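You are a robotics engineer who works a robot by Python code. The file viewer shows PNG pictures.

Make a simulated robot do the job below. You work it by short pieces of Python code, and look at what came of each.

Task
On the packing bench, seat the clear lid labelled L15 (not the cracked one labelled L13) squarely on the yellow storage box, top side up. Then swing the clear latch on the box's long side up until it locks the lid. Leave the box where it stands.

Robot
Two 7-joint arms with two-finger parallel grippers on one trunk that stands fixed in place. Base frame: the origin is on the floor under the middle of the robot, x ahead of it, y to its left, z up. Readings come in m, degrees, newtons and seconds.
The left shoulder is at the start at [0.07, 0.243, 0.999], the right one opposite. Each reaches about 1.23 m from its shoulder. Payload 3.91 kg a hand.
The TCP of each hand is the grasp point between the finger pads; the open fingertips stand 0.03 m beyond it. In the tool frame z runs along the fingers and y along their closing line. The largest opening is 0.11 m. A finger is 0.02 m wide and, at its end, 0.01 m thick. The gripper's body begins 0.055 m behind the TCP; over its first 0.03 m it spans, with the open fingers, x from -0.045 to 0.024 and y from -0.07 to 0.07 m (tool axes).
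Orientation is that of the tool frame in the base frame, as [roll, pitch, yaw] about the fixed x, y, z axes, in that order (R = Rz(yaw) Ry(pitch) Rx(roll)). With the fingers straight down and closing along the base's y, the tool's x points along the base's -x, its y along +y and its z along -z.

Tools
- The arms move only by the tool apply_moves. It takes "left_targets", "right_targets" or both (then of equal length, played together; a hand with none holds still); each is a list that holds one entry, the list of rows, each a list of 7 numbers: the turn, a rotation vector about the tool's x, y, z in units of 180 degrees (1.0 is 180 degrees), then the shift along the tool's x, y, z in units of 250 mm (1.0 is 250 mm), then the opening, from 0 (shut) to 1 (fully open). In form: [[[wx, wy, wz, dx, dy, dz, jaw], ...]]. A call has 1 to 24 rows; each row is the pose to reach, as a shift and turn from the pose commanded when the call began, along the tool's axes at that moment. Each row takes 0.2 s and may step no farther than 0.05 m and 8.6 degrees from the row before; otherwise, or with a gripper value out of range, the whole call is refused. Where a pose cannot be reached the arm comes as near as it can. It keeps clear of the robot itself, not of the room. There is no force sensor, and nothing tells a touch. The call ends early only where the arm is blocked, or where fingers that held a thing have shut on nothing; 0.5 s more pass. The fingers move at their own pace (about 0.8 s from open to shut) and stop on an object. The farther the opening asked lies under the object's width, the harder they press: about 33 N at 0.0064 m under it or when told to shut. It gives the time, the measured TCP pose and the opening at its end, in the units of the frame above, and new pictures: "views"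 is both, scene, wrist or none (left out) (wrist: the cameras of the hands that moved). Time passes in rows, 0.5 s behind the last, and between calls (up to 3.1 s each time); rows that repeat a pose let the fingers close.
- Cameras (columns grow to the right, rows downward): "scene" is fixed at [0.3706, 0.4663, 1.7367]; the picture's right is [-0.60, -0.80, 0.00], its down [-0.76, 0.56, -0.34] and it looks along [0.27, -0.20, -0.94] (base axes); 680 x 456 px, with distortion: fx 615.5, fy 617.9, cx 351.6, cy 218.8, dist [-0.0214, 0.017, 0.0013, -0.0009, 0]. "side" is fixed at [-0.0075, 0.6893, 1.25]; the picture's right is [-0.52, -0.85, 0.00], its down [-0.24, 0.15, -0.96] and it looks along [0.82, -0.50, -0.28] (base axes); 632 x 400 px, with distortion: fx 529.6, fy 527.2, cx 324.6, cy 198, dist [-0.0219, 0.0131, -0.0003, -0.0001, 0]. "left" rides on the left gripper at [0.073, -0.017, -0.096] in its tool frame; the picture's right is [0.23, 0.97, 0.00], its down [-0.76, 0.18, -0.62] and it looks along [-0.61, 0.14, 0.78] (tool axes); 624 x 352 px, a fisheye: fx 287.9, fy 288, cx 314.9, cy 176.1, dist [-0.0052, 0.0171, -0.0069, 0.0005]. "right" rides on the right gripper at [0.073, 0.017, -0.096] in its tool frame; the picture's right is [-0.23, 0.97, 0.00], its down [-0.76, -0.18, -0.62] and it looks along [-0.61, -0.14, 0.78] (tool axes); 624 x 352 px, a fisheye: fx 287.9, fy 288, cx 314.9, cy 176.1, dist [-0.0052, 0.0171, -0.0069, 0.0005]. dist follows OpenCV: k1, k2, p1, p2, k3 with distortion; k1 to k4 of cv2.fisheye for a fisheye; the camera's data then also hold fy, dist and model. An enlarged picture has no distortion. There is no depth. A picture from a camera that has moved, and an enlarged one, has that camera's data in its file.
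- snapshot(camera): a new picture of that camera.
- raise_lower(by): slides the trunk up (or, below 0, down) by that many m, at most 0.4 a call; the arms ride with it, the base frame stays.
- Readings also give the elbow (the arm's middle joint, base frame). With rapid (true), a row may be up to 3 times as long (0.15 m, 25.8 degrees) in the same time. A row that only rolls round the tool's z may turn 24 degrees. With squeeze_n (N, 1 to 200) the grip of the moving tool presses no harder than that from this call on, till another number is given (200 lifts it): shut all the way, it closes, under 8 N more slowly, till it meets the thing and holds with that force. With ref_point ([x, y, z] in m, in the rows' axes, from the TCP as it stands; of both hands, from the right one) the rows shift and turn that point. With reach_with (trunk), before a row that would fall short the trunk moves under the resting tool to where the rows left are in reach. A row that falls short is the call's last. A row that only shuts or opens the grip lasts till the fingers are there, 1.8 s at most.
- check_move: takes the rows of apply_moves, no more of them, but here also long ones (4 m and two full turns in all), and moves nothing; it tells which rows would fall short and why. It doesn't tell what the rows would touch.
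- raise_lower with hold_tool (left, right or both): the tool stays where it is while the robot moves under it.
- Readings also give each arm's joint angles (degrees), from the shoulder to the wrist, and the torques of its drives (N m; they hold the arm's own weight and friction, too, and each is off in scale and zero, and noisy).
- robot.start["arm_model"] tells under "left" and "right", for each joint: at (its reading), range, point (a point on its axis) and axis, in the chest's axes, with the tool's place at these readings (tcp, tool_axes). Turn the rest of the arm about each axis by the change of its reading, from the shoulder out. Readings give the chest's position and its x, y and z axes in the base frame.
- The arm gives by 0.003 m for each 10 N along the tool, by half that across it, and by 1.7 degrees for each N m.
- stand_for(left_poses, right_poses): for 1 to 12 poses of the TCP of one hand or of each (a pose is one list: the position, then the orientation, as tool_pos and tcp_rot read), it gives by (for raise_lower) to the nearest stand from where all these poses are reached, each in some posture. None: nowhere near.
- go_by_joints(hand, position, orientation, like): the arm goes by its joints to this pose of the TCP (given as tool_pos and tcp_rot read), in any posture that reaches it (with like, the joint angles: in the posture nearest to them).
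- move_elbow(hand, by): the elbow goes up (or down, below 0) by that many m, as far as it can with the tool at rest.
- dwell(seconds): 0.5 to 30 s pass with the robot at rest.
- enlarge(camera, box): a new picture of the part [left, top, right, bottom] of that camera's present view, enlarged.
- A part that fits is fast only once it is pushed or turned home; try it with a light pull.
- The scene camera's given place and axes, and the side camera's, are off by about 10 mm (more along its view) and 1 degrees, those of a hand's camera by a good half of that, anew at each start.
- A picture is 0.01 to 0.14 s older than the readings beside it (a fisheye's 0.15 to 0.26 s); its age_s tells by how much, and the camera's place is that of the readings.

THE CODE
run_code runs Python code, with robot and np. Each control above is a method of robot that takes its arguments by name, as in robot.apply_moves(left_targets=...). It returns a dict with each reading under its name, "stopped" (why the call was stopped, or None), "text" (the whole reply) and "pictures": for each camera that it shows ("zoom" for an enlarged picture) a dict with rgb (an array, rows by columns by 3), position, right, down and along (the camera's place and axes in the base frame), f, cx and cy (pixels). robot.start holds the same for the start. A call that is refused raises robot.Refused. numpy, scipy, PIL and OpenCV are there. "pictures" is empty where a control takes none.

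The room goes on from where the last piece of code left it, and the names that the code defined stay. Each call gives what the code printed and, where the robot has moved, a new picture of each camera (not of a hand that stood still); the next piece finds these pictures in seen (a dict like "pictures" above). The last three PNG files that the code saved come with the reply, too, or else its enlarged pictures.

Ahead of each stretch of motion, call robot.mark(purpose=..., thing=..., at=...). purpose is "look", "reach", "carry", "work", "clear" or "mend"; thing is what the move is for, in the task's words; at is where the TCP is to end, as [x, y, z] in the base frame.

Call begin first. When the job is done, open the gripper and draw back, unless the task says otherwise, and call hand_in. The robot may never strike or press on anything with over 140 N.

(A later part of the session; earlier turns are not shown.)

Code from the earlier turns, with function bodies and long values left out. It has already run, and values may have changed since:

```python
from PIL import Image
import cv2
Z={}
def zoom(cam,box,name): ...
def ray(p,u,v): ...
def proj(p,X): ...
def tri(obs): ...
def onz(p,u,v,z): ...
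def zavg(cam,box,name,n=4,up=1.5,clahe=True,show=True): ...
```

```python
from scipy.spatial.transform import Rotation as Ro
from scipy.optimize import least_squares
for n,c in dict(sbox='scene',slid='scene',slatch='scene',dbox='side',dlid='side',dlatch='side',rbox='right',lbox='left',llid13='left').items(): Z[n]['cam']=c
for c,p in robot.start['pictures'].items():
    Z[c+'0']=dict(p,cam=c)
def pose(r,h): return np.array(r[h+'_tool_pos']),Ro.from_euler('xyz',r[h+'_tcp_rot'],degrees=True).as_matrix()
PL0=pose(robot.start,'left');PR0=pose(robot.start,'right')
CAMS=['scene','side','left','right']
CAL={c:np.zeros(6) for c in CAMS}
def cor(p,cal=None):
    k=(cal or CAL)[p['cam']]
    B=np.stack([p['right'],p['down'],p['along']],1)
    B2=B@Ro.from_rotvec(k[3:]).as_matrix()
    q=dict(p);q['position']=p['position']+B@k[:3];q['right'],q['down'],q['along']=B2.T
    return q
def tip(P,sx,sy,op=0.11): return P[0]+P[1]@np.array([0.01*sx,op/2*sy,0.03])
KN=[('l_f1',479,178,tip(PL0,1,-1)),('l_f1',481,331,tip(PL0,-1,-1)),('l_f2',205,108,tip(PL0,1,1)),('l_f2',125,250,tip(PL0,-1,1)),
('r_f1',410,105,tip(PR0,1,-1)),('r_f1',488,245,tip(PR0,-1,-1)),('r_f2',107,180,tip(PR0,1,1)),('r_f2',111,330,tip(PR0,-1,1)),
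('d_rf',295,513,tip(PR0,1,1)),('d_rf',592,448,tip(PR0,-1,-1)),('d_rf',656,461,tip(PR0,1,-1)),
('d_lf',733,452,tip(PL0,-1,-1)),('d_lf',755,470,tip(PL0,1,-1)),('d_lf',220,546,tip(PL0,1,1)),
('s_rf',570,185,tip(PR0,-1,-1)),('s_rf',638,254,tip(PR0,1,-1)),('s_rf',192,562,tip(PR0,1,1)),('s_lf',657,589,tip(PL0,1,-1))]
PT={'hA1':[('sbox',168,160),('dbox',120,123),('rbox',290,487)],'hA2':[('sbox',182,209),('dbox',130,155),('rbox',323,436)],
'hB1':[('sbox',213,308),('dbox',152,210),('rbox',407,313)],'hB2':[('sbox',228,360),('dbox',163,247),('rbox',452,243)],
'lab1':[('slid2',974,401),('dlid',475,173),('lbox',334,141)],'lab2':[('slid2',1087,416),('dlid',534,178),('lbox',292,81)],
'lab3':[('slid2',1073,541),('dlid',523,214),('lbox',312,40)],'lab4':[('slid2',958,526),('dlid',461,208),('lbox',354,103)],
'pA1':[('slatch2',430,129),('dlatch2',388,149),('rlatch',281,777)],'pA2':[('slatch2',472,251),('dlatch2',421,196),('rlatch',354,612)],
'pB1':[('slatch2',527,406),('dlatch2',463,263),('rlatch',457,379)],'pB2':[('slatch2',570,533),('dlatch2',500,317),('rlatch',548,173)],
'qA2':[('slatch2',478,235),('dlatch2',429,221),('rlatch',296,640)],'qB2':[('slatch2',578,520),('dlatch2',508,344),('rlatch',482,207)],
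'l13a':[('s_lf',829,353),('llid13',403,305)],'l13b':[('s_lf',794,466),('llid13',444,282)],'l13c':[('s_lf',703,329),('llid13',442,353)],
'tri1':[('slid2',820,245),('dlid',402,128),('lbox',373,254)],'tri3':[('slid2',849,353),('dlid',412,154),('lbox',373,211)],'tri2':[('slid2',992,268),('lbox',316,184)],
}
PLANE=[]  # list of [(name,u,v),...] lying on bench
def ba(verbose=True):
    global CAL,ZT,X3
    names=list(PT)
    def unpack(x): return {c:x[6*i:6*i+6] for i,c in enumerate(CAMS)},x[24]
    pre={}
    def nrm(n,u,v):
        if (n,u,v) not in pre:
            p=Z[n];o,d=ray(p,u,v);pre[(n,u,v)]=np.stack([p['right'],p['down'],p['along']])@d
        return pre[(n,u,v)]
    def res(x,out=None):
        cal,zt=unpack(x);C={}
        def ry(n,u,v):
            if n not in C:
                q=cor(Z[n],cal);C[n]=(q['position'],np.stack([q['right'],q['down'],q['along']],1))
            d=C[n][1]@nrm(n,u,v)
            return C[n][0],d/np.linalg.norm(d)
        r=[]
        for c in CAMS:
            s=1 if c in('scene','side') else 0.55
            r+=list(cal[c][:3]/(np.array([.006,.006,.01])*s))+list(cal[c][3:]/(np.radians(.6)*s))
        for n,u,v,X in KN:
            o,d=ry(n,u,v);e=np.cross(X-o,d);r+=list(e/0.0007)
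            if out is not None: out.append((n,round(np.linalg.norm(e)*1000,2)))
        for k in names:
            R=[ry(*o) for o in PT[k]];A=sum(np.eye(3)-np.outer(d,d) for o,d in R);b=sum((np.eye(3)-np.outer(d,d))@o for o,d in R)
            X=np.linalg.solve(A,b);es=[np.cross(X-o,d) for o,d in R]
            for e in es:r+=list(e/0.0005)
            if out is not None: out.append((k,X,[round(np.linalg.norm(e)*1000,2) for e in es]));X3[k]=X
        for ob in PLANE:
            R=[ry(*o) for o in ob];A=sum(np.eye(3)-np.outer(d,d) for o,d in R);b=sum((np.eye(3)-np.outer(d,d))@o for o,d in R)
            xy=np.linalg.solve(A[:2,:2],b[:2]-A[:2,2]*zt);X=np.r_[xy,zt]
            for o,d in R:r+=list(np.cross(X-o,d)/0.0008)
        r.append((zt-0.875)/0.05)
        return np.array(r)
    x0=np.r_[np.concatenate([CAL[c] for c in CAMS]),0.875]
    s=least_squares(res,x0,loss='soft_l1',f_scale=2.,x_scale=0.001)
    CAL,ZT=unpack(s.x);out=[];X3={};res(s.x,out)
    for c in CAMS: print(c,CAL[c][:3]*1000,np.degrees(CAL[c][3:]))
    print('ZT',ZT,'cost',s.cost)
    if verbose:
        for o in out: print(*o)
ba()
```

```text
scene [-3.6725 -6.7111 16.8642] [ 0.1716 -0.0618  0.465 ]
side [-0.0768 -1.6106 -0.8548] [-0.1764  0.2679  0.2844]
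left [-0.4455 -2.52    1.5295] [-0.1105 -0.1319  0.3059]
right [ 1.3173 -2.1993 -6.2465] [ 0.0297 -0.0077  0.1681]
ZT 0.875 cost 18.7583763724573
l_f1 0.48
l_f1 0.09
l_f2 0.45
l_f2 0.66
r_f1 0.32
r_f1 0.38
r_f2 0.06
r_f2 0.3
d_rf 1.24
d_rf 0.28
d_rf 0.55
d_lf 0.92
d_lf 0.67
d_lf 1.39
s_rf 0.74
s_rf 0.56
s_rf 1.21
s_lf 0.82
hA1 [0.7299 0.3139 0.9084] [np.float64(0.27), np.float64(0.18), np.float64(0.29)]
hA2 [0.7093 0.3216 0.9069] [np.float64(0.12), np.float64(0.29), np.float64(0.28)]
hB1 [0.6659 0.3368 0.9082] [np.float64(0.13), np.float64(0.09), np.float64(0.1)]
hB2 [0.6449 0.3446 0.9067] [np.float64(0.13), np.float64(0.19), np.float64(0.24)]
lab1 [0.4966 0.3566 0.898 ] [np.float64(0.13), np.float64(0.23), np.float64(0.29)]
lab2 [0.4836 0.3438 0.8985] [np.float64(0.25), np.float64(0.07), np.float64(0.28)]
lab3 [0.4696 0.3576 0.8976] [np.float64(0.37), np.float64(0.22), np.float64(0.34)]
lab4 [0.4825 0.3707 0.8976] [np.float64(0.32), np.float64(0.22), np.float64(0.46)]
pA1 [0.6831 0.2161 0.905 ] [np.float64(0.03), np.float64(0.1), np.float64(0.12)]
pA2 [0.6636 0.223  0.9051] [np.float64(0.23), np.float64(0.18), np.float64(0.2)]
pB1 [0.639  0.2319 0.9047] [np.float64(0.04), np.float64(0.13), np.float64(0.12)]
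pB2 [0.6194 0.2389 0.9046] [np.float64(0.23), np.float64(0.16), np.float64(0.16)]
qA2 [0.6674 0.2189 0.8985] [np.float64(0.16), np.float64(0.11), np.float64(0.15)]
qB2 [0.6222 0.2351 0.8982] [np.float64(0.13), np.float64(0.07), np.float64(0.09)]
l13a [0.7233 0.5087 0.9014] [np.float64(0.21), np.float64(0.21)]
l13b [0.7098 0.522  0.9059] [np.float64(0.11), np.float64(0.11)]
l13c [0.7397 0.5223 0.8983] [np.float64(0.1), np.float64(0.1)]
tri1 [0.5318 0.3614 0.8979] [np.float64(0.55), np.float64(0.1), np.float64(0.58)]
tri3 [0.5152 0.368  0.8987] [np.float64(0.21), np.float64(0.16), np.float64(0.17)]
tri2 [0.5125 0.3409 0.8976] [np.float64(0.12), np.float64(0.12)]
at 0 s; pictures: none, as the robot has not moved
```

```python
def ortho(p,c,yaw,w,h,res,z,key='raw'):
    q=cor(p);ex=np.array([np.cos(yaw),np.sin(yaw),0]);ey=np.array([-np.sin(yaw),np.cos(yaw),0])
    W,H=int(w/res),int(h/res)
    a,b=np.meshgrid((np.arange(W)-W/2)*res,-(np.arange(H)-H/2)*res)
    X=np.array([c[0],c[1],z])+a[...,None]*ex+b[...,None]*ey
    uv=proj(q,X.reshape(-1,3)).reshape(H,W,2).astype(np.float32)
    im=p.get(key,p['rgb'])
    return cv2.remap(im,uv[...,0],uv[...,1],cv2.INTER_LINEAR),X
def zat(cam,X,rad,name,base,**kw):
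    q=cor(base);P=np.array(X)+rad*np.array([[1,1,0],[1,-1,0],[-1,1,0],[-1,-1,0]])
    uv=proj(q,P);H,W=base['rgb'].shape[:2]
    b=[max(0,int(uv[:,0].min())),max(0,int(uv[:,1].min())),min(W,int(uv[:,0].max())+1),min(H,int(uv[:,1].max())+1)]
    if b[2]-b[0]<10 or b[3]-b[1]<10: return None
    import io,contextlib
    with contextlib.redirect_stdout(io.StringIO()):
        return zavg(cam,b,name,**kw)
def hp(im):
    g=cv2.cvtColor(im,cv2.COLOR_RGB2GRAY).astype(np.float32)
    return cv2.GaussianBlur(g,(0,0),2)-cv2.GaussianBlur(g,(0,0),12)
sites=[(0.66,0.41),(0.78,0.36),(0.57,0.29),(0.70,0.17),(0.62,0.47),(0.80,0.30),(0.74,0.39),(0.85,0.55)]
for i,s in enumerate(sites):
    ps={}
    for c in CAMS:
        try: p=zat(c,[*s,0.875],0.04,f'w{i}{c}',Z[c+'0'],n=1,up=1,clahe=False,show=False)
        except Exception as e: p=None
        if p is not None: ps[c]=p
    for c in ps:
        if c=='scene': continue
        best=[]
        for z in np.arange(0.86,0.895,0.001):
            a,_=ortho(ps['scene'],s,0,0.04,0.04,0.0004,z);b,_=ortho(ps[c],s,0,0.04,0.04,0.0004,z)
            a=hp(a).ravel();b=hp(b).ravel()
            best.append((float(np.corrcoef(a,b)[0,1]) if b.std()>0 else 0,round(z,3)))
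        print(s,c,max(best))
```

```text
(0.66, 0.41) side (0.9920688371916805, np.float64(0.879))
(0.66, 0.41) left (0.990625096525249, np.float64(0.88))
(0.66, 0.41) right (0.9805934649733586, np.float64(0.879))
(0.78, 0.36) side (0.9842114976443782, np.float64(0.88))
(0.78, 0.36) left (0.9375873813126084, np.float64(0.882))
(0.78, 0.36) right (0.9912607799336172, np.float64(0.88))
(0.57, 0.29) side (0.9911450659556074, np.float64(0.879))
(0.7, 0.17) side (0.33851813125342967, np.float64(0.88))
(0.7, 0.17) left (0.43214046273597473, np.float64(0.883))
(0.7, 0.17) right (0.9775567470999363, np.float64(0.88))
(0.62, 0.47) side (0.21770338200541584, np.float64(0.875))
(0.62, 0.47) left (0.9770997673333761, np.float64(0.879))
(0.62, 0.47) right (0.9594652757412181, np.float64(0.879))
(0.8, 0.3) side (0.46376790042103255, np.float64(0.88))
(0.8, 0.3) left (0.8867643117925256, np.float64(0.882))
(0.8, 0.3) right (0.9879516797118616, np.float64(0.88))
(0.74, 0.39) side (0.9676678705288922, np.float64(0.88))
(0.74, 0.39) left (0.950297694565612, np.float64(0.881))
(0.74, 0.39) right (0.9843688478376776, np.float64(0.88))
(0.85, 0.55) side (0.43265080528172584, np.float64(0.876))
(0.85, 0.55) left (0.5035702520950192, np.float64(0.86))
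(0.85, 0.55) right (0.889305751751519, np.float64(0.882))
at 0 s; pictures: 070_zoom.png, 071_zoom.png, 072_zoom.png
```

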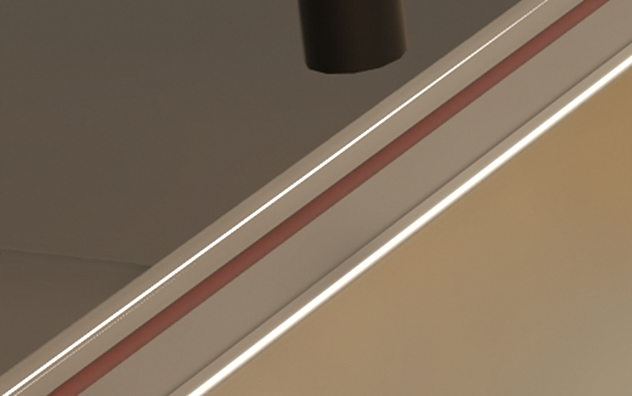

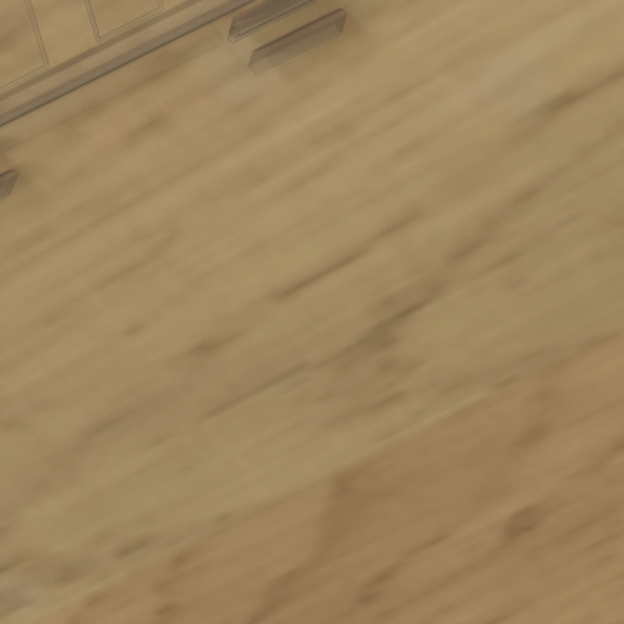

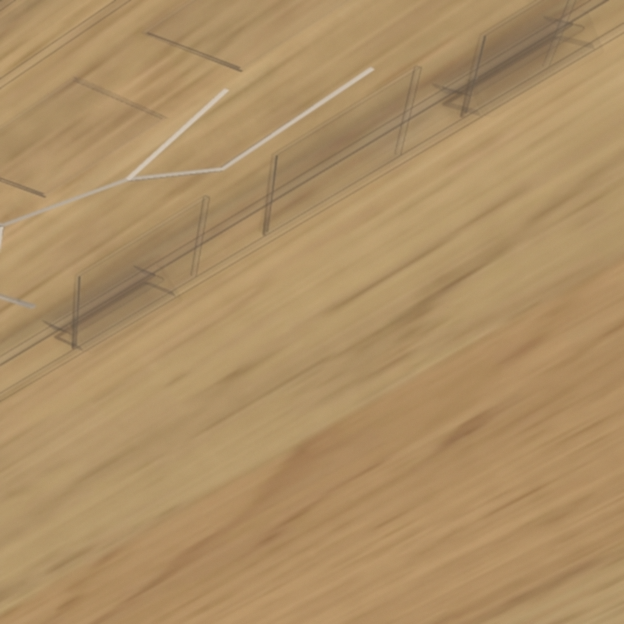

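```python
def match(pa,pb,s,z,w=0.04,res=0.0003,m=0.005):
    a,_=ortho(pa,s,0,w,w,res,z);b,_=ortho(pb,s,0,w+2*m,w+2*m,res,z)
    A=hp(a)[10:-10,10:-10];B=hp(b)
    R=cv2.matchTemplate(B,A,cv2.TM_CCOEFF_NORMED)
    _,mx,_,(j,i)=cv2.minMaxLoc(R)
    if not(0<i<R.shape[0]-1 and 0<j<R.shape[1]-1): return 0,None
    dj=0.5*(R[i,j-1]-R[i,j+1])/(R[i,j-1]-2*R[i,j]+R[i,j+1]);di=0.5*(R[i-1,j]-R[i+1,j])/(R[i-1,j]-2*R[i,j]+R[i+1,j])
    ox=(j+dj-10+a.shape[1]/2-b.shape[1]/2)*res;oy=-(i+di-10+a.shape[0]/2-b.shape[0]/2)*res
    return mx,np.array([s[0]+ox,s[1]+oy,z])
PLANE=[]
for i,s in enumerate(sites):
    n0=f'w{i}scene';ob=[(n0,*map(float,proj(cor(Z[n0]),[*s,0.88])[0]))]
    for c in CAMS[1:]:
        n=f'w{i}{c}'
        if n in Z:
            mx,X=match(Z[n0],Z[n],s,0.88)
            if mx>0.9: ob.append((n,*map(float,proj(cor(Z[n]),X)[0])))
    if len(ob)>1: PLANE.append(ob)
for k in ['l13a','l13b','l13c']: PT.pop(k)
print([len(o) for o in PLANE]);ba()
def grid(im,res,step=0.01):
    im=im.copy();H,W=im.shape[:2]
    for k in range(-20,21):
        x=int(round(W/2+k*step/res));y=int(round(H/2-k*step/res))
        if 0<=x<W: cv2.line(im,(x,0),(x,10),(255,0,0),1);cv2.line(im,(x,H-10),(x,H),(255,0,0),1);cv2.putText(im,str(int(round(k*step*1000))),(x-10,24),0,0.4,(255,0,0),1)
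        if 0<=y<H: cv2.line(im,(0,y),(10,y),(255,0,0),1);cv2.line(im,(W-10,y),(W,y),(255,0,0),1);cv2.putText(im,str(int(round(k*step*1000))),(12,y+4),0,0.4,(255,0,0),1)
    return im
zavg('scene',[280,128,395,255],'sbox2',n=4,up=2,show=False)
d=X3['hA1']-X3['hB2']+X3['pA1']-X3['pB2'];ybox=np.arctan2(d[1],d[0]);print(np.degrees(ybox))
cb=(X3['hA1']+X3['hB2']+X3['pA1']+X3['pB2'])/4;print(cb)
im,_=ortho(Z['sbox2'],cb,ybox,0.2,0.15,0.0002,0.912,'rgb');Image.fromarray(grid(im,0.0002)).save('obox.png')
a=onz(cor(Z['slid2']),250,676,0.882);b=onz(cor(Z['slid2']),1030,786,0.882);d=a-b;ylid=np.arctan2(d[1],d[0]);print(np.degrees(ylid))
cl=onz(cor(Z['slid2']),680,432,0.882);print(cl)
im,_=ortho(Z['slid2'],cl,ylid,0.2,0.15,0.0002,0.882,'rgb');Image.fromarray(grid(im,0.0002)).save('olid.png')
```

```text
[4, 4, 2, 2, 3, 3, 4, 3]
scene [-5.1657 -6.3635 17.665 ] [0.2127 0.0492 0.4839]
side [-1.26   -3.3957 -0.5406] [-0.3113  0.3557  0.2043]
left [-0.7194 -2.5122  1.1869] [-0.1155 -0.0083  0.2409]
right [ 2.1639 -1.9886 -6.3312] [ 0.1055 -0.2867  0.2024]
ZT 0.8789181876792717 cost 21.469456732585712
l_f1 0.53
l_f1 0.16
l_f2 0.44
l_f2 0.84
r_f1 0.24
r_f1 0.45
r_f2 0.22
r_f2 0.4
d_rf 1.27
d_rf 0.33
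d_rf 0.59
d_lf 0.92
d_lf 0.64
d_lf 1.32
s_rf 0.79
s_rf 0.62
s_rf 1.25
s_lf 0.95
hA1 [0.7304 0.3133 0.9076] [np.float64(0.16), np.float64(0.26), np.float64(0.29)]
hA2 [0.7097 0.321  0.9061] [np.float64(0.07), np.float64(0.18), np.float64(0.24)]
hB1 [0.6664 0.3362 0.9076] [np.float64(0.09), np.float64(0.13), np.float64(0.06)]
hB2 [0.6454 0.3441 0.9061] [np.float64(0.21), np.float64(0.09), np.float64(0.28)]
lab1 [0.4969 0.3563 0.898 ] [np.float64(0.14), np.float64(0.22), np.float64(0.27)]
lab2 [0.4838 0.3436 0.8985] [np.float64(0.23), np.float64(0.07), np.float64(0.28)]
lab3 [0.4699 0.3573 0.8976] [np.float64(0.36), np.float64(0.23), np.float64(0.34)]
lab4 [0.4828 0.3705 0.8977] [np.float64(0.3), np.float64(0.22), np.float64(0.45)]
pA1 [0.6833 0.2155 0.9044] [np.float64(0.05), np.float64(0.11), np.float64(0.15)]
pA2 [0.6638 0.2225 0.9046] [np.float64(0.25), np.float64(0.19), np.float64(0.21)]
pB1 [0.6392 0.2314 0.9043] [np.float64(0.05), np.float64(0.12), np.float64(0.11)]
pB2 [0.6196 0.2385 0.9043] [np.float64(0.25), np.float64(0.17), np.float64(0.15)]
qA2 [0.6676 0.2184 0.8981] [np.float64(0.17), np.float64(0.12), np.float64(0.13)]
qB2 [0.6224 0.2347 0.8978] [np.float64(0.14), np.float64(0.05), np.float64(0.11)]
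tri1 [0.532  0.3612 0.8978] [np.float64(0.57), np.float64(0.12), np.float64(0.62)]
tri3 [0.5154 0.3678 0.8987] [np.float64(0.18), np.float64(0.16), np.float64(0.16)]
tri2 [0.5127 0.3406 0.8974] [np.float64(0.13), np.float64(0.13)]
sbox2 4428.6 781.7 651.9 (910, 1360, 3)
-19.871197409855377
[0.6697 0.2779 0.9056]
45.07468208872375
[0.5243 0.3961 0.882 ]
at 0 s; pictures: obox.png, olid.png
```

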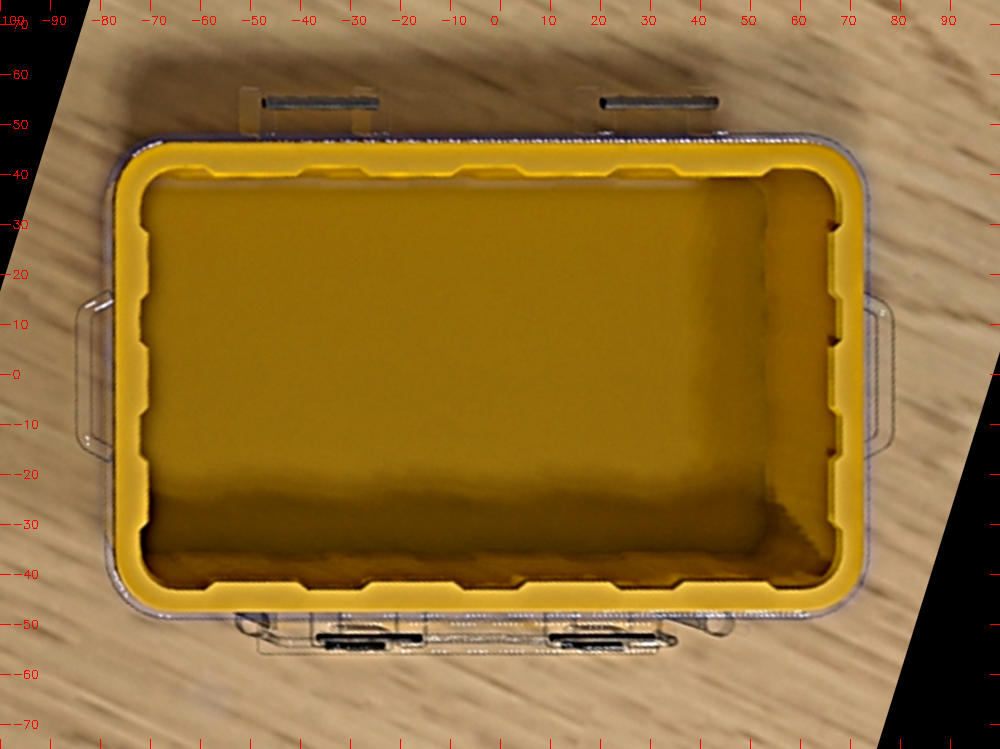

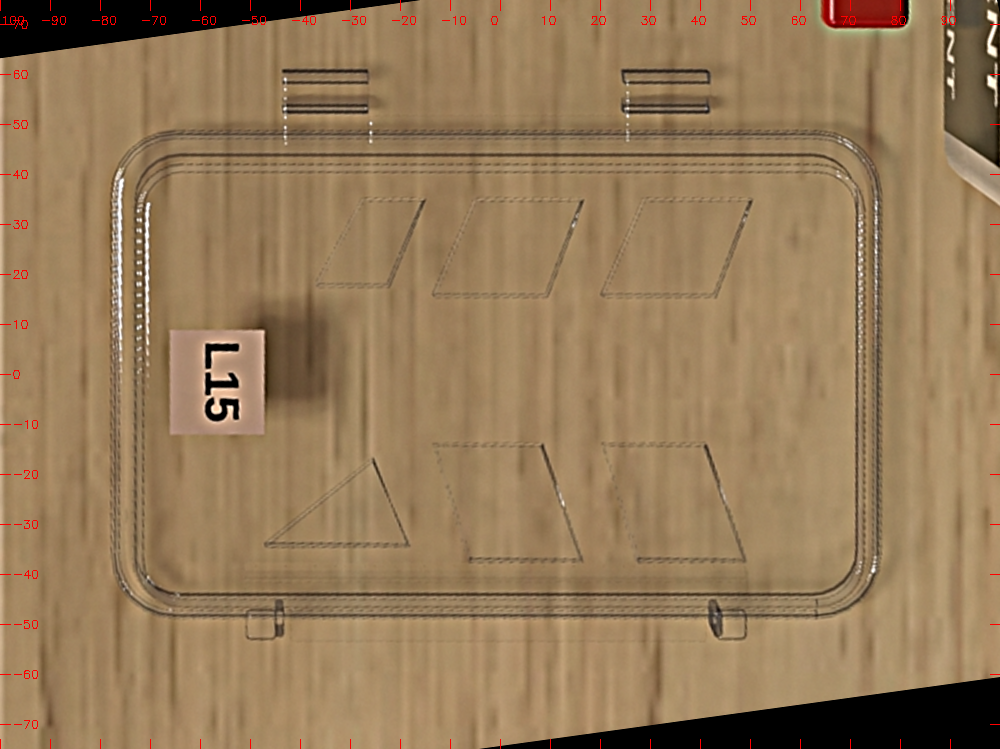

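```python
zavg('side',[232,303,368,368],'dlid2',n=4,up=2)
zavg('side',[258,305,368,345],'dlid3',n=4,up=2)
print(proj(cor(Z['left0']),[cl]), proj(cor(Z['right0']),[cl]))
zavg('right',[540,45,624,150],'rlid13',n=4,up=2)
```

```text
dlid2 4908.0 861.1 -887.3 (792, 1264, 3)
dlid3 6074.8 765.5 -1069.7 (792, 1264, 3)
[[170.7152 -72.9011]] [[556.8629 -55.7692]]
rlid13 615.0 -70.7 1318.9 (1248, 1248, 3)
at 0 s; pictures: dlid2.png, dlid3.png, rlid13.png
```

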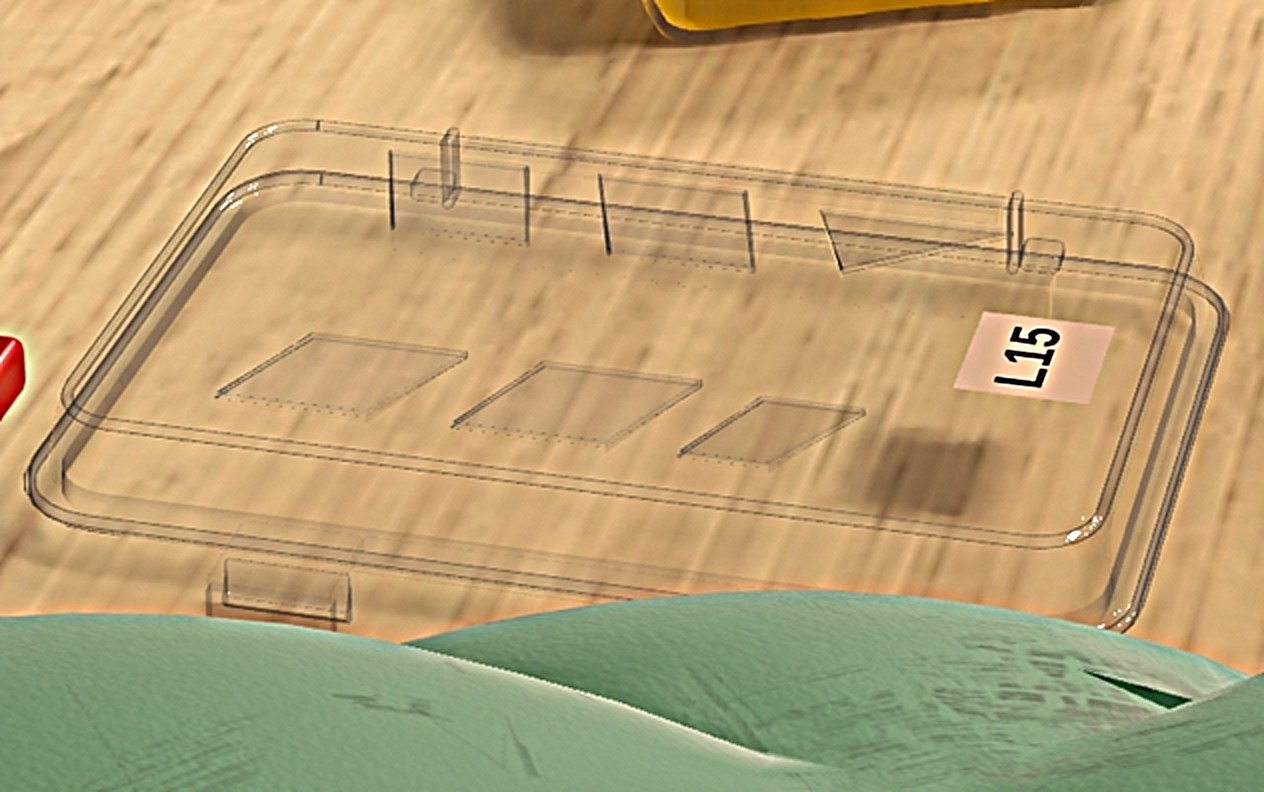

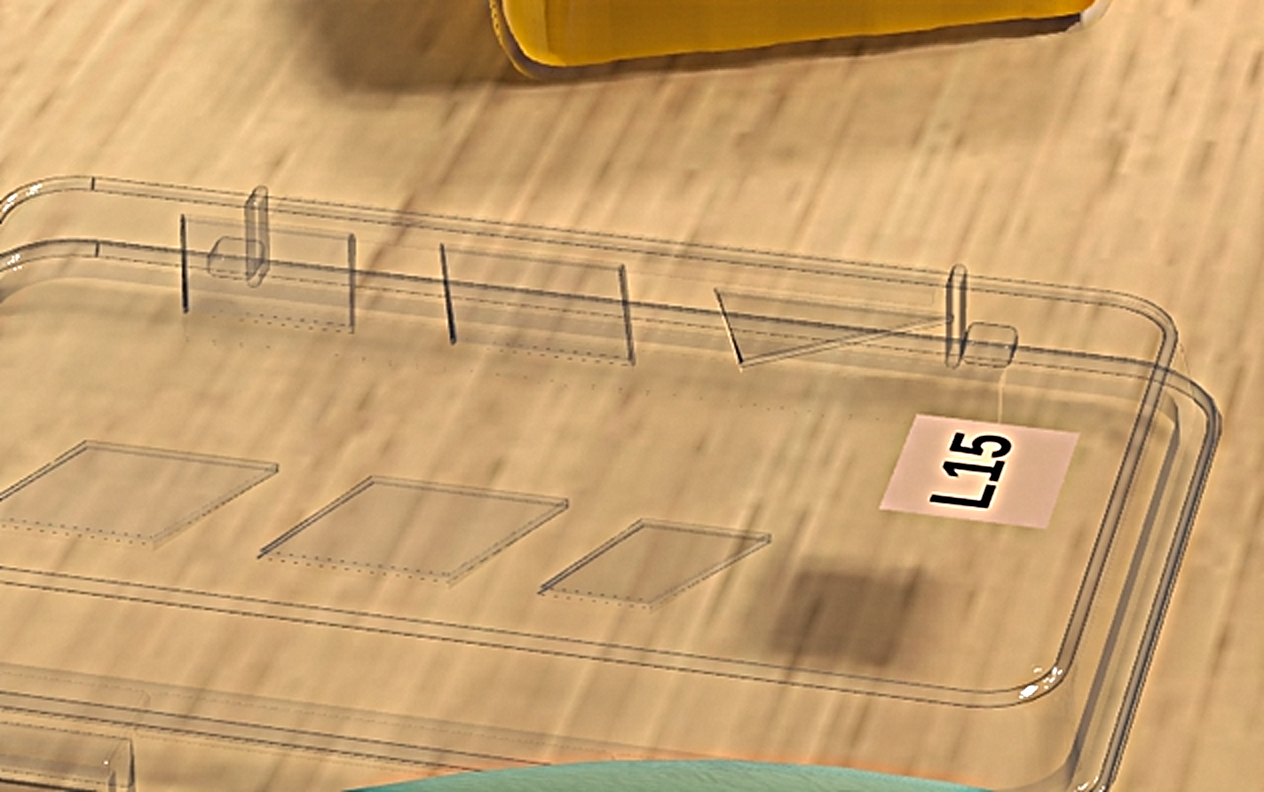

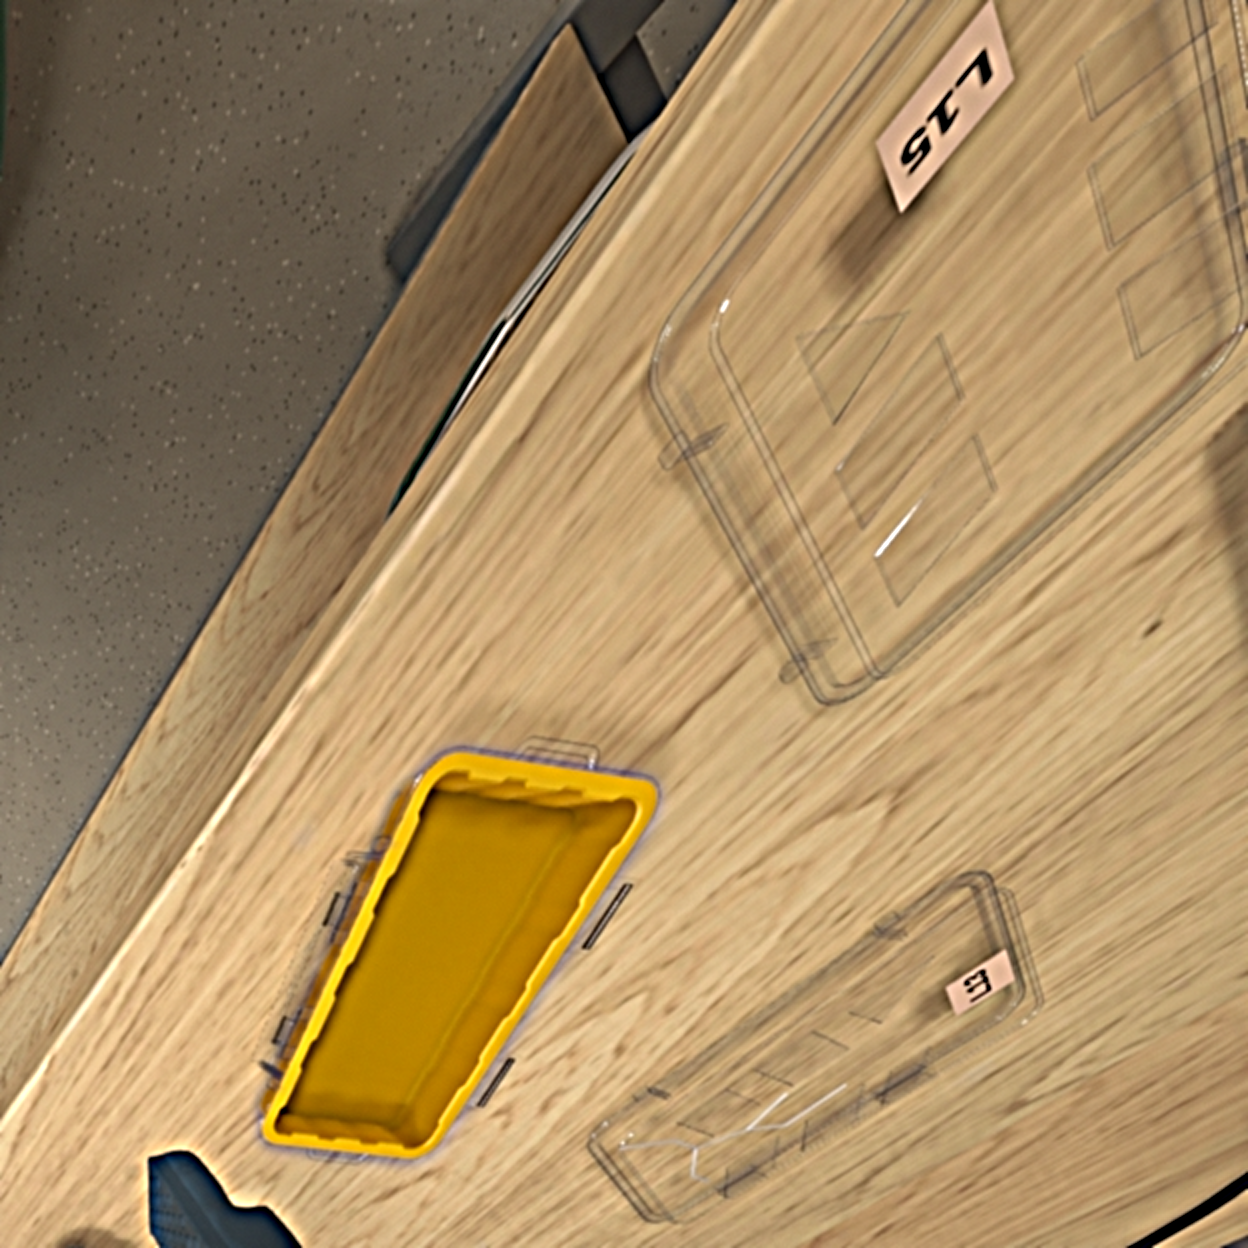

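```python
def T(*obs):
    return tri([(cor(Z[n]),u,v) for n,u,v in obs])
def Rz(a): return Ro.from_euler('z',a).as_matrix()
def inl(X): return (Rz(ylid).T@(X-np.r_[cl[:2],ZT]))*1000
def inb(X): return (Rz(ybox).T@(X-np.r_[cb[:2],ZT]))*1000
np.set_printoptions(precision=4,suppress=True)
F={'c1a':((426,172),(390,151)),'c1b':((450,315),(392,229)),'c1c':((551,188),(527,167)),'c2a':((617,199),(600,175)),'c2b':((644,342),(609,253)),'c2d':((773,360),(753,271)),
'c4a':((344,602),(217,396)),'c4b':((544,510),(467,354)),'c4c':((408,490),(312,334)),'c5a':((548,630),(453,427)),'c5b':((748,539),(702,382)),'c6a':((741,658),(679,456)),'c6b':((887,569),(865,411)),
'seamtop':((349,112),(318,125)),'seamfl':((352,100),(321,178)),'lugL':((441,84),(418,169)),'lugR':((1026,162),(1062,242)),'ribLtop':((473,88),(455,128)),'ribRtop':((987,158),(1018,191)),
'hookIn':((377,718),(226,560)),'hookOut':((370,756),(209,585))}
for k,(a,b) in F.items():
    X,e=T(('slid2',*a),('dlid2',*b));print(k,inl(X).round(1),e)
for k in ['lab1','lab2','lab3','lab4']: print(k,inl(X3[k]).round(1))
for k in X3:
    if k[0] in 'hpq': print(k,inb(X3[k]).round(1))
zavg('side',[275,236,370,302],'dbox2',n=4,up=2)
Image.fromarray(Z['sbox2']['rgb']).save('sbox2.png')
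zavg('right',[450,0,550,115],'rbox2',n=4,up=2)
```

```text
c1a [ 46.9 -33.8  19.2] [0.2, 0.2]
c1b [ 39.  -10.7  20. ] [0.2, 0.2]
c1c [ 26.1 -34.   18.9] [0.1, 0.1]
c2a [ 14.9 -33.7  19.2] [0.0, 0.0]
c2b [  7.  -10.7  20.3] [0.0, 0.0]
c2d [-14.1 -10.6  20.1] [0.1, 0.1]
c4a [48.  37.3 20.4] [0.0, 0.0]
c4b [18.8 18.3 19.5] [0.1, 0.1]
c4c [41.1 18.2 19.6] [0.1, 0.1]
c5a [15.  37.1 20.1] [0.0, 0.0]
c5b [-14.3  18.5  19.7] [0.1, 0.1]
c6a [-16.   37.3  20.1] [0.0, 0.0]
c6b [-37.1  20.   19.3] [0.0, 0.0]
seamtop [ 61.3 -42.5  17.1] [0.0, 0.0]
seamfl [ 62.8 -47.3   5.5] [0.1, 0.1]
lugL [ 48.6 -51.8   6.3] [0.3, 0.3]
lugR [-50.6 -52.1   6.2] [0.1, 0.1]
ribLtop [ 42.  -49.8  15.1] [0.2, 0.2]
ribRtop [-44.2 -49.7  15.1] [0.0, 0.0]
hookIn [41.4 52.9  6.1] [0.2, 0.2]
hookOut [41.5 59.   6.2] [0.2, 0.2]
lab1 [-47.5  -8.7  19.1]
lab2 [-65.8  -8.5  19.6]
lab3 [-65.9  11.1  18.7]
lab4 [-47.4  11.3  18.7]
hA1 [45.  54.  28.7]
hA2 [23.  54.2 27.2]
hB1 [-22.9  53.8  28.7]
hB2 [-45.3  54.1  27.2]
pA1 [ 34.  -54.   25.5]
pA2 [ 13.3 -54.   25.7]
pB1 [-12.9 -54.   25.4]
pB2 [-33.7 -54.1  25.3]
qA2 [ 18.2 -56.6  19.2]
qB2 [-29.8 -56.7  18.9]
dbox2 6309.0 657.1 -454.3 (792, 1264, 3)
rbox2 1619.2 -835.5 1592.9 (1248, 1248, 3)
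at 0 s; pictures: dbox2.png, sbox2.png, rbox2.png
```

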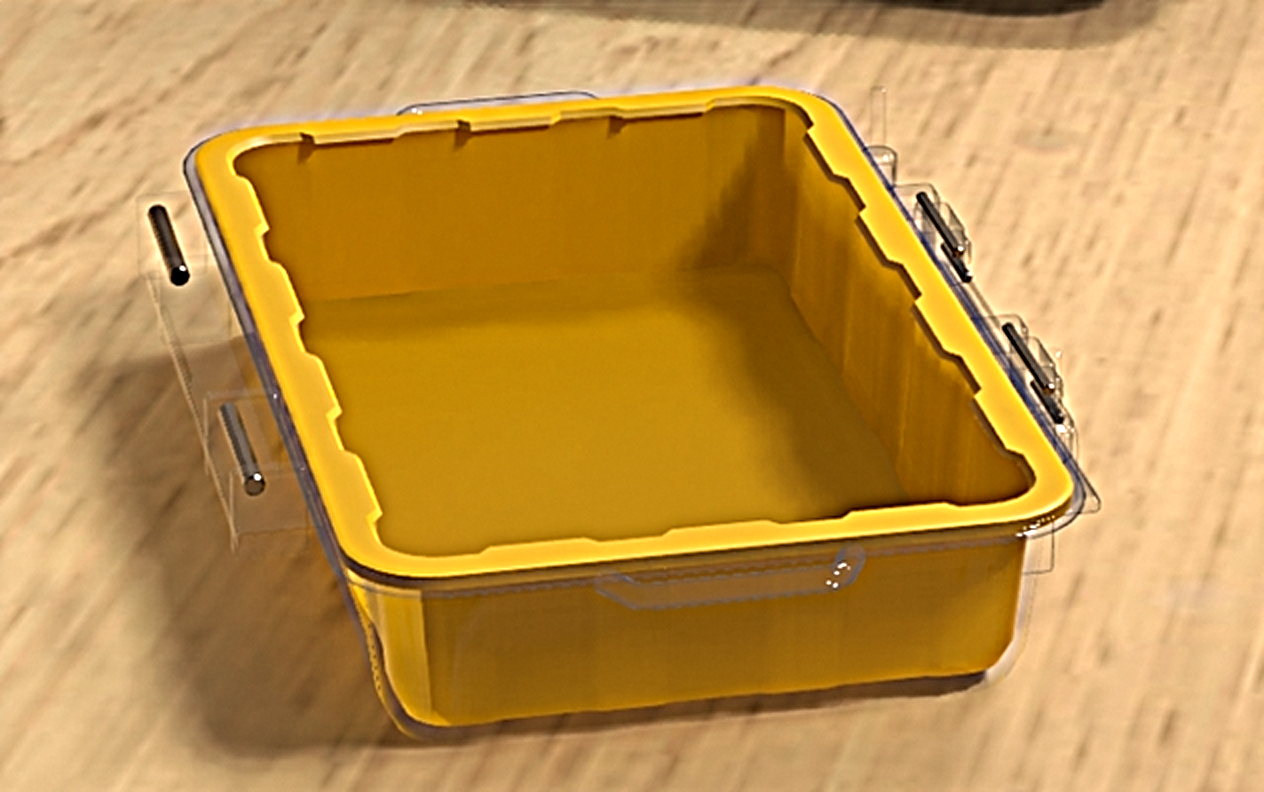

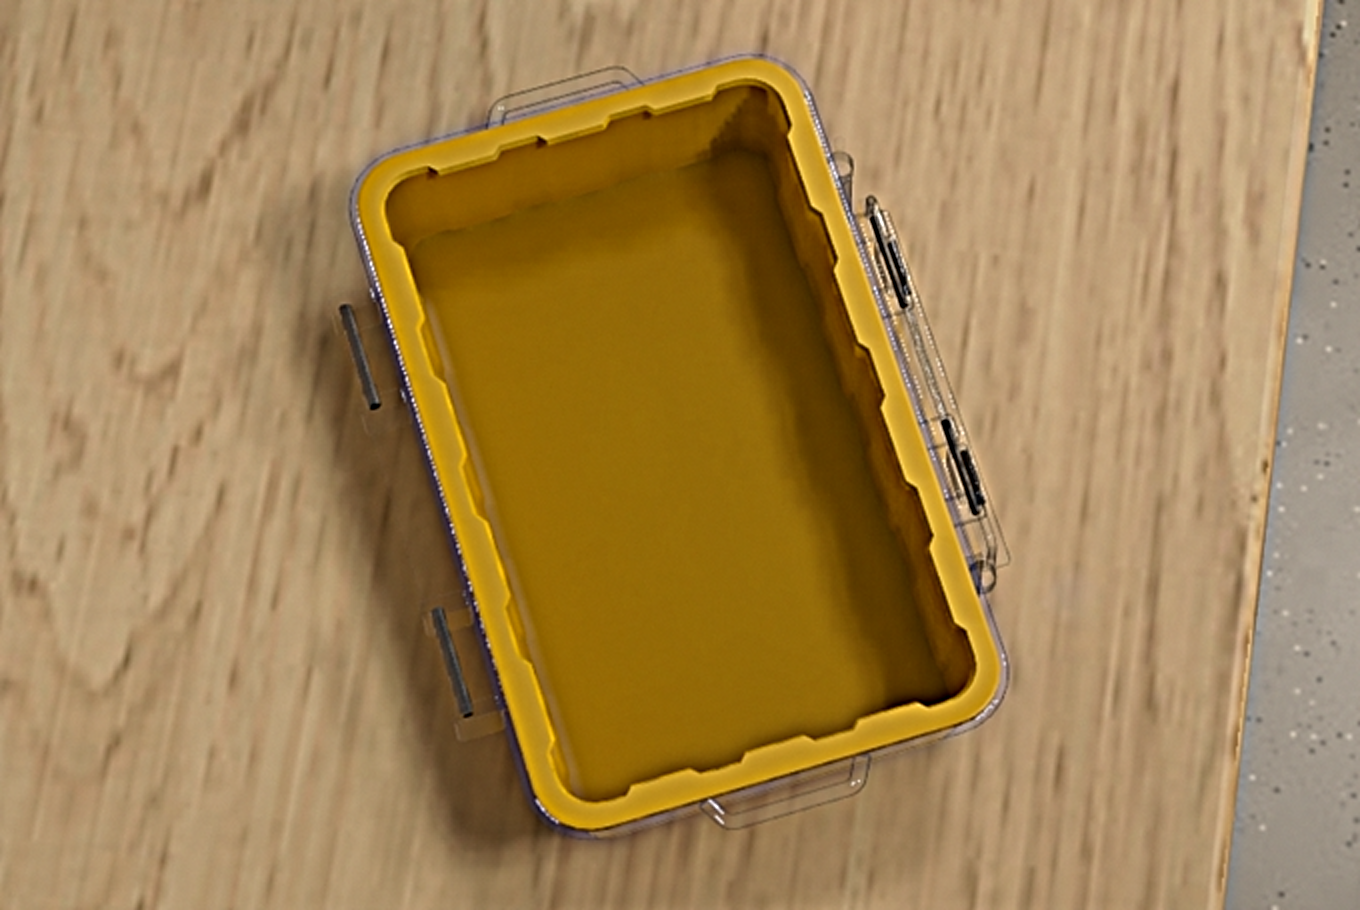

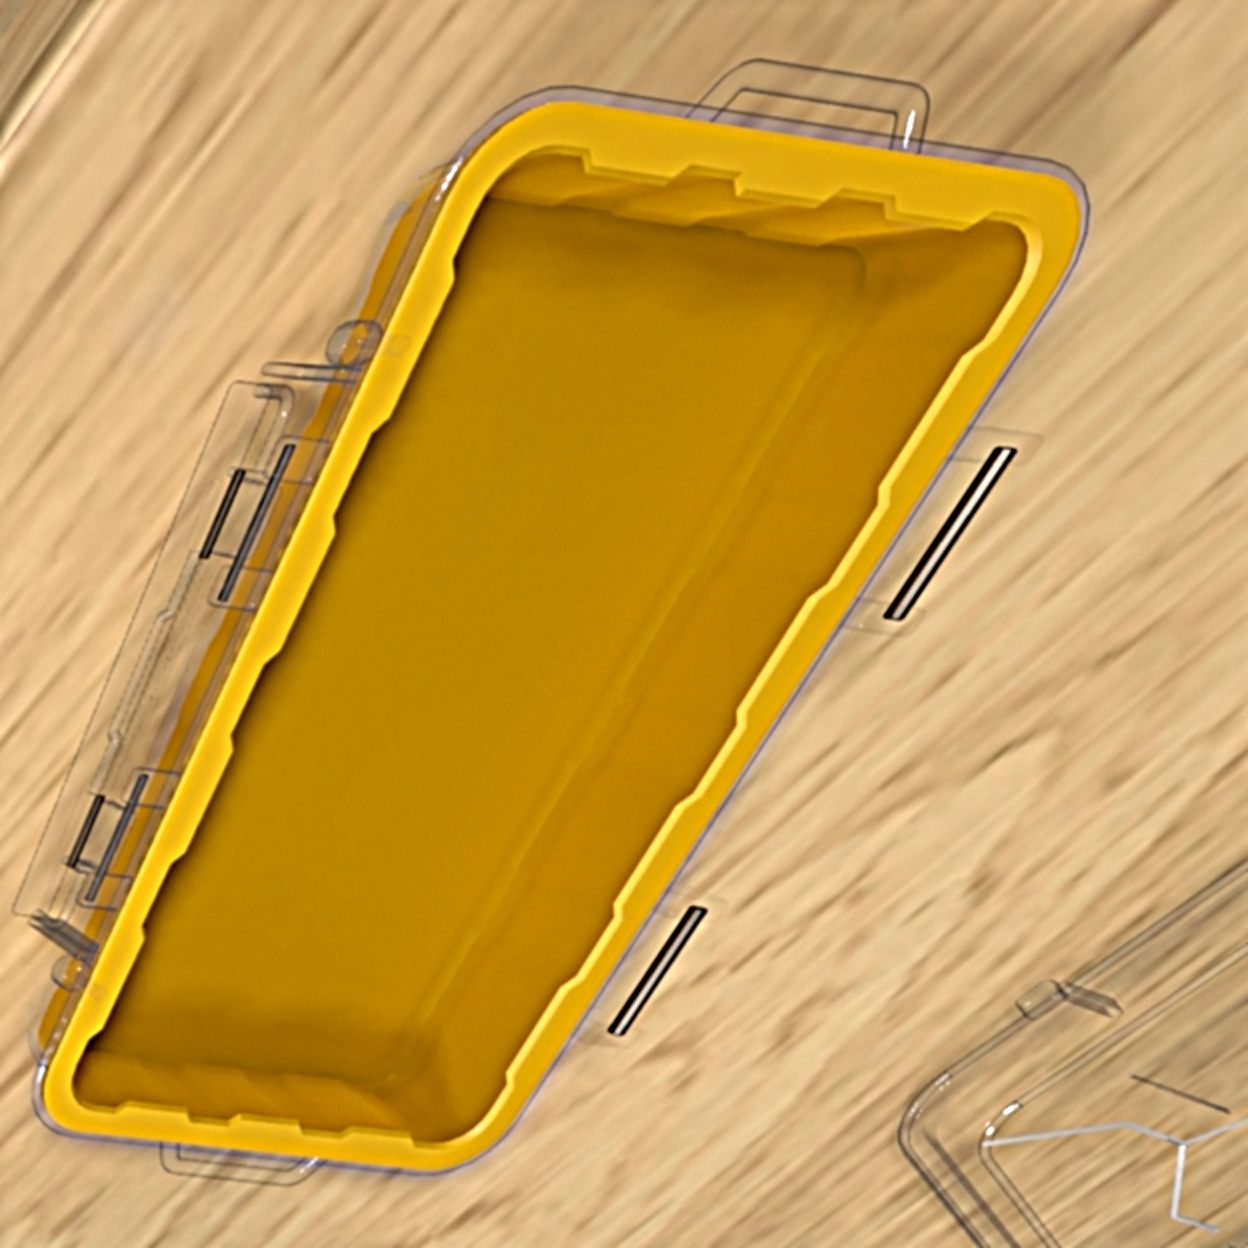

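```python
G={'latchB':[('sbox2',1011,562),('dbox2',1099,509),('rbox2',234,383)],
'latchA':[('slatch2',452,121),('rlatch',178,795)],
'postAtop':[('slatch2',386,29),('dbox2',878,90),('rlatch',293,900)],
'bossA':[('sbox2',842,164),('dbox2',881,153),('rlatch',257,875)],
'bossB':[('sbox2',985,574),('rlatch',637,36)],
'postBtop':[('dbox2',1053,353),('rlatch',692,40)],
'n1':[('sbox2',631,785),('dbox2',490,536),('rbox2',967,225)],
'n2':[('sbox2',694,768),('dbox2',590,531),('rbox2',888,212)],
'n3':[('sbox2',917,703),('dbox2',953,501),('rbox2',585,164)],
'n4':[('sbox2',438,174),('dbox2',313,141),('rbox2',412,1133)],
'n5':[('sbox2',712,97),('dbox2',708,110),('rbox2',127,1101)],
'ribBbot':[('dbox2',1053,571),('rlatch',512,72)],
'lipmid1':[('slatch2',490,297),('rlatch',315,557)],
'hookB':[('slatch2',590,600),('rlatch',505,100)],
}
for k,o in G.items():
    X,e=T(*o);print(k,inb(X).round(1),e)
for n in ['sbox2','rbox2','dbox2']:
    im,_=ortho(Z[n],cb,ybox,0.2,0.15,0.0002,ZT+0.030,'rgb');Image.fromarray(grid(im,0.0002)).save('o'+n+'.png')
```

```text
latchB [-40.5 -59.4  10.8] [0.2, 0.1, 0.1]
latchA [ 40.7 -59.7  11.5] [0.2, 0.2]
postAtop [ 46.7 -51.   36.8] [0.2, 0.5, 0.5]
bossA [ 46.7 -51.5  26.9] [0.3, 0.5, 0.6]
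bossB [-46.7 -51.4  25.9] [0.0, 0.0]
postBtop [-46.4 -51.1  36.5] [0.2, 0.2]
n1 [-68.7  27.6  28.3] [0.3, 0.7, 0.8]
n2 [-68.9  15.1  28. ] [0.2, 0.5, 0.5]
n3 [-69.  -31.1  27.6] [0.9, 0.7, 0.5]
n4 [68.5 28.2 27.4] [0.2, 0.2, 0.3]
n5 [ 68.6 -30.4  27.2] [0.3, 0.1, 0.3]
ribBbot [-43.  -52.2   3.8] [0.3, 0.3]
lipmid1 [  9.5 -56.   14.3] [0.4, 0.4]
hookB [-39.9 -55.5  11.8] [0.0, 0.0]
at 0 s; pictures: osbox2.png, orbox2.png, odbox2.png
```

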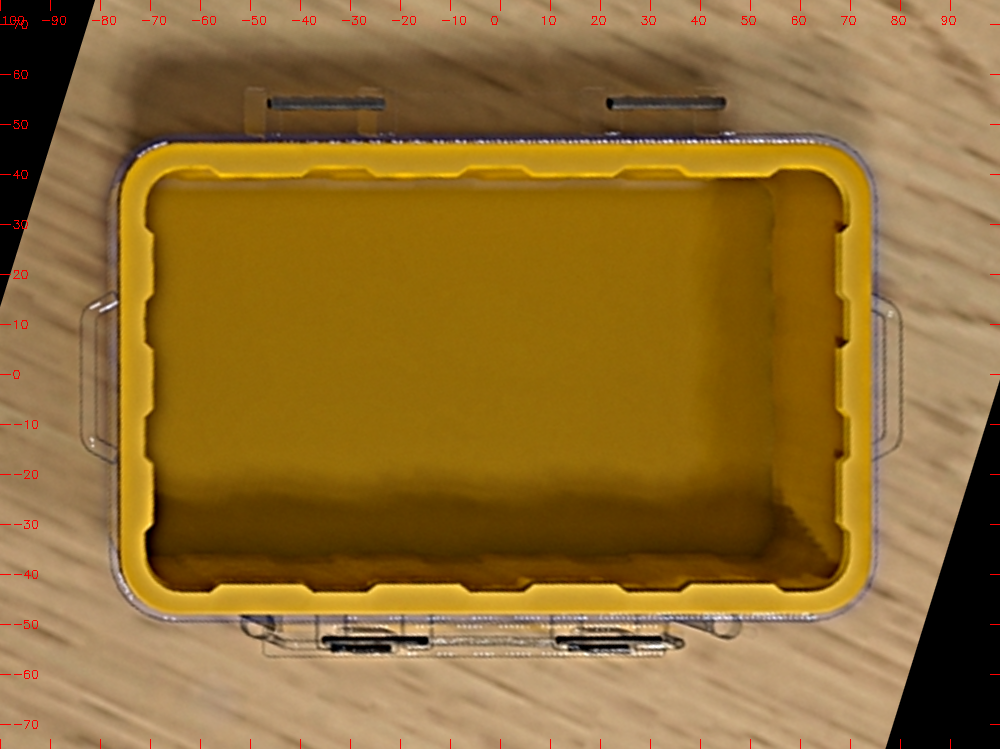

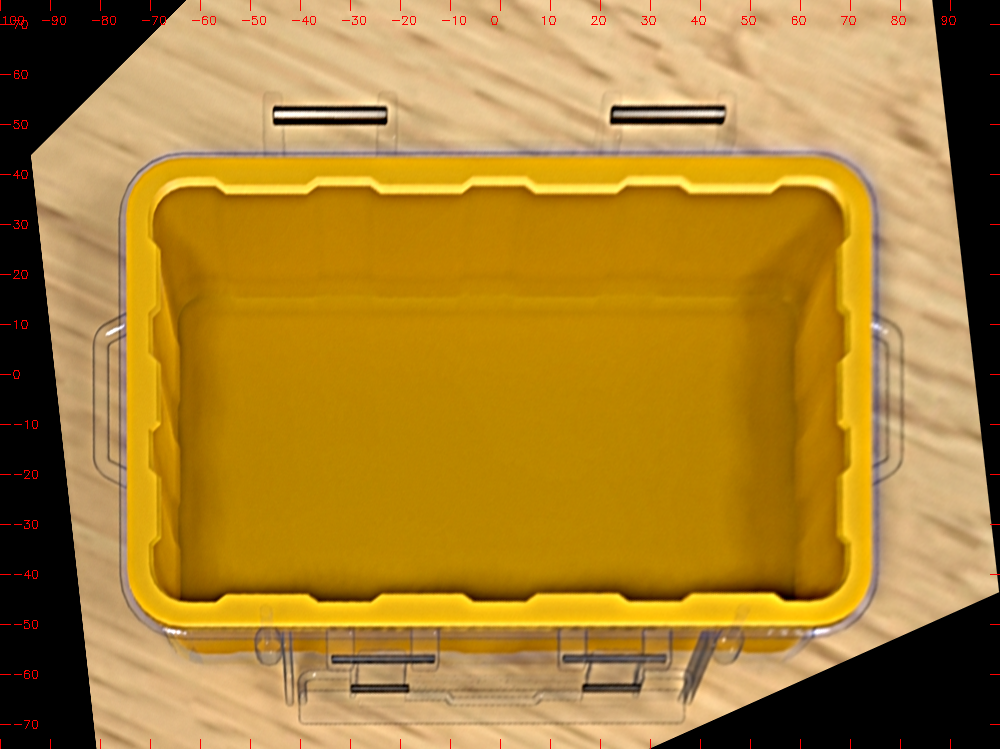

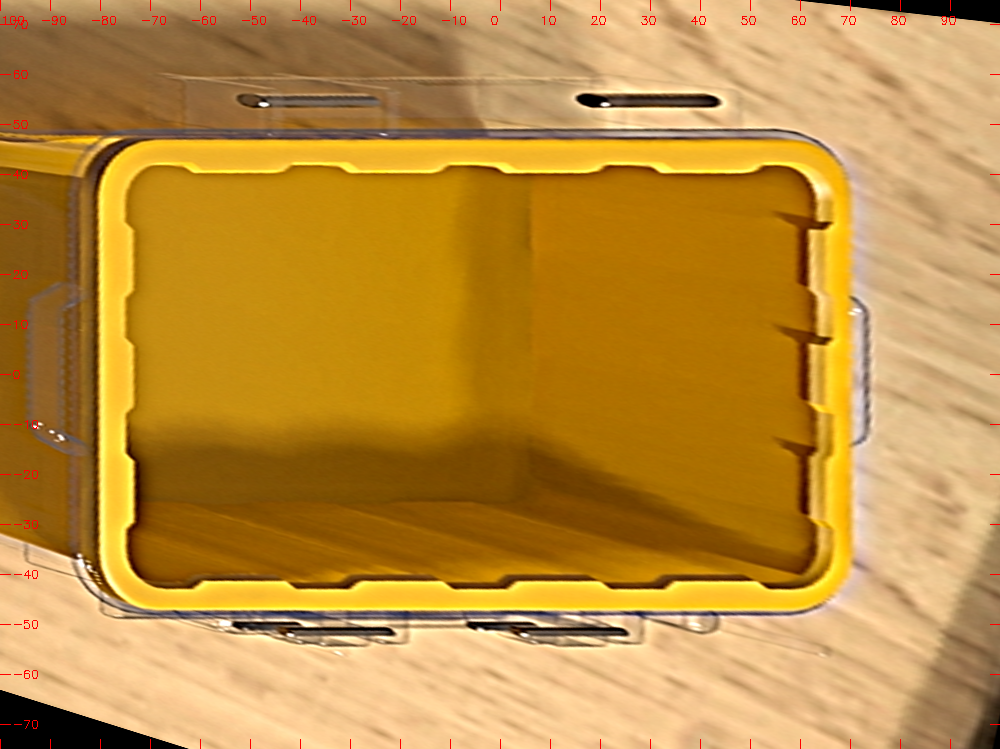

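```python
zavg('scene',[70,305,290,456],'smach',n=1,up=1.5,clahe=False)
zavg('side',[0,220,250,390],'dmach',n=1,up=1.5,clahe=False)
def Rdown(yaw_y):  # fingers down, tool y at given base yaw
    y=np.array([np.cos(yaw_y),np.sin(yaw_y),0]);z=np.array([0,0,-1.]);return np.stack([np.cross(y,z),y,z],1)
def row(P0,p,R,jaw):
    return [*map(float,Ro.from_matrix(P0[1].T@R).as_rotvec()/np.pi),*map(float,P0[1].T@(np.array(p)-P0[0])/0.25),float(jaw)]
CL=np.r_[cl[:2],ZT]+Rz(ylid)@np.array([-0.0010,0.0009,0]);print(CL)
CB=np.r_[cb[:2],ZT]+Rz(ybox)@np.array([0,-0.001,0]);print(CB)
Rl=Rdown(ylid+np.pi/2);Rb=Rdown(ybox+np.pi/2)
r=robot.check_move(left_targets=[[row(PL0,CL+[0,0,0.12],Rl,1),row(PL0,CL+[0,0,0.038],Rl,1),row(PL0,CL+[0,0,0.1],Rl,1),row(PL0,CB+[0,0,0.1],Rb,1),row(PL0,CB+[0,0,0.06],Rb,1)]])
print(r)
```

```text
smach 2784.8999999999996 1288.4499999999998 -388.25 (682, 1020, 3)
dmach 1823.6999999999998 1134.25 -76.1 (594, 948, 3)
[0.5229 0.3961 0.8789]
[0.6693 0.2769 0.8789]
{'stopped': None, 'text': 'every row is in reach', 'every row is in reach': '', 'pictures': {}}
at 0 s; pictures: scene, side, smach.png, dmach.png
```

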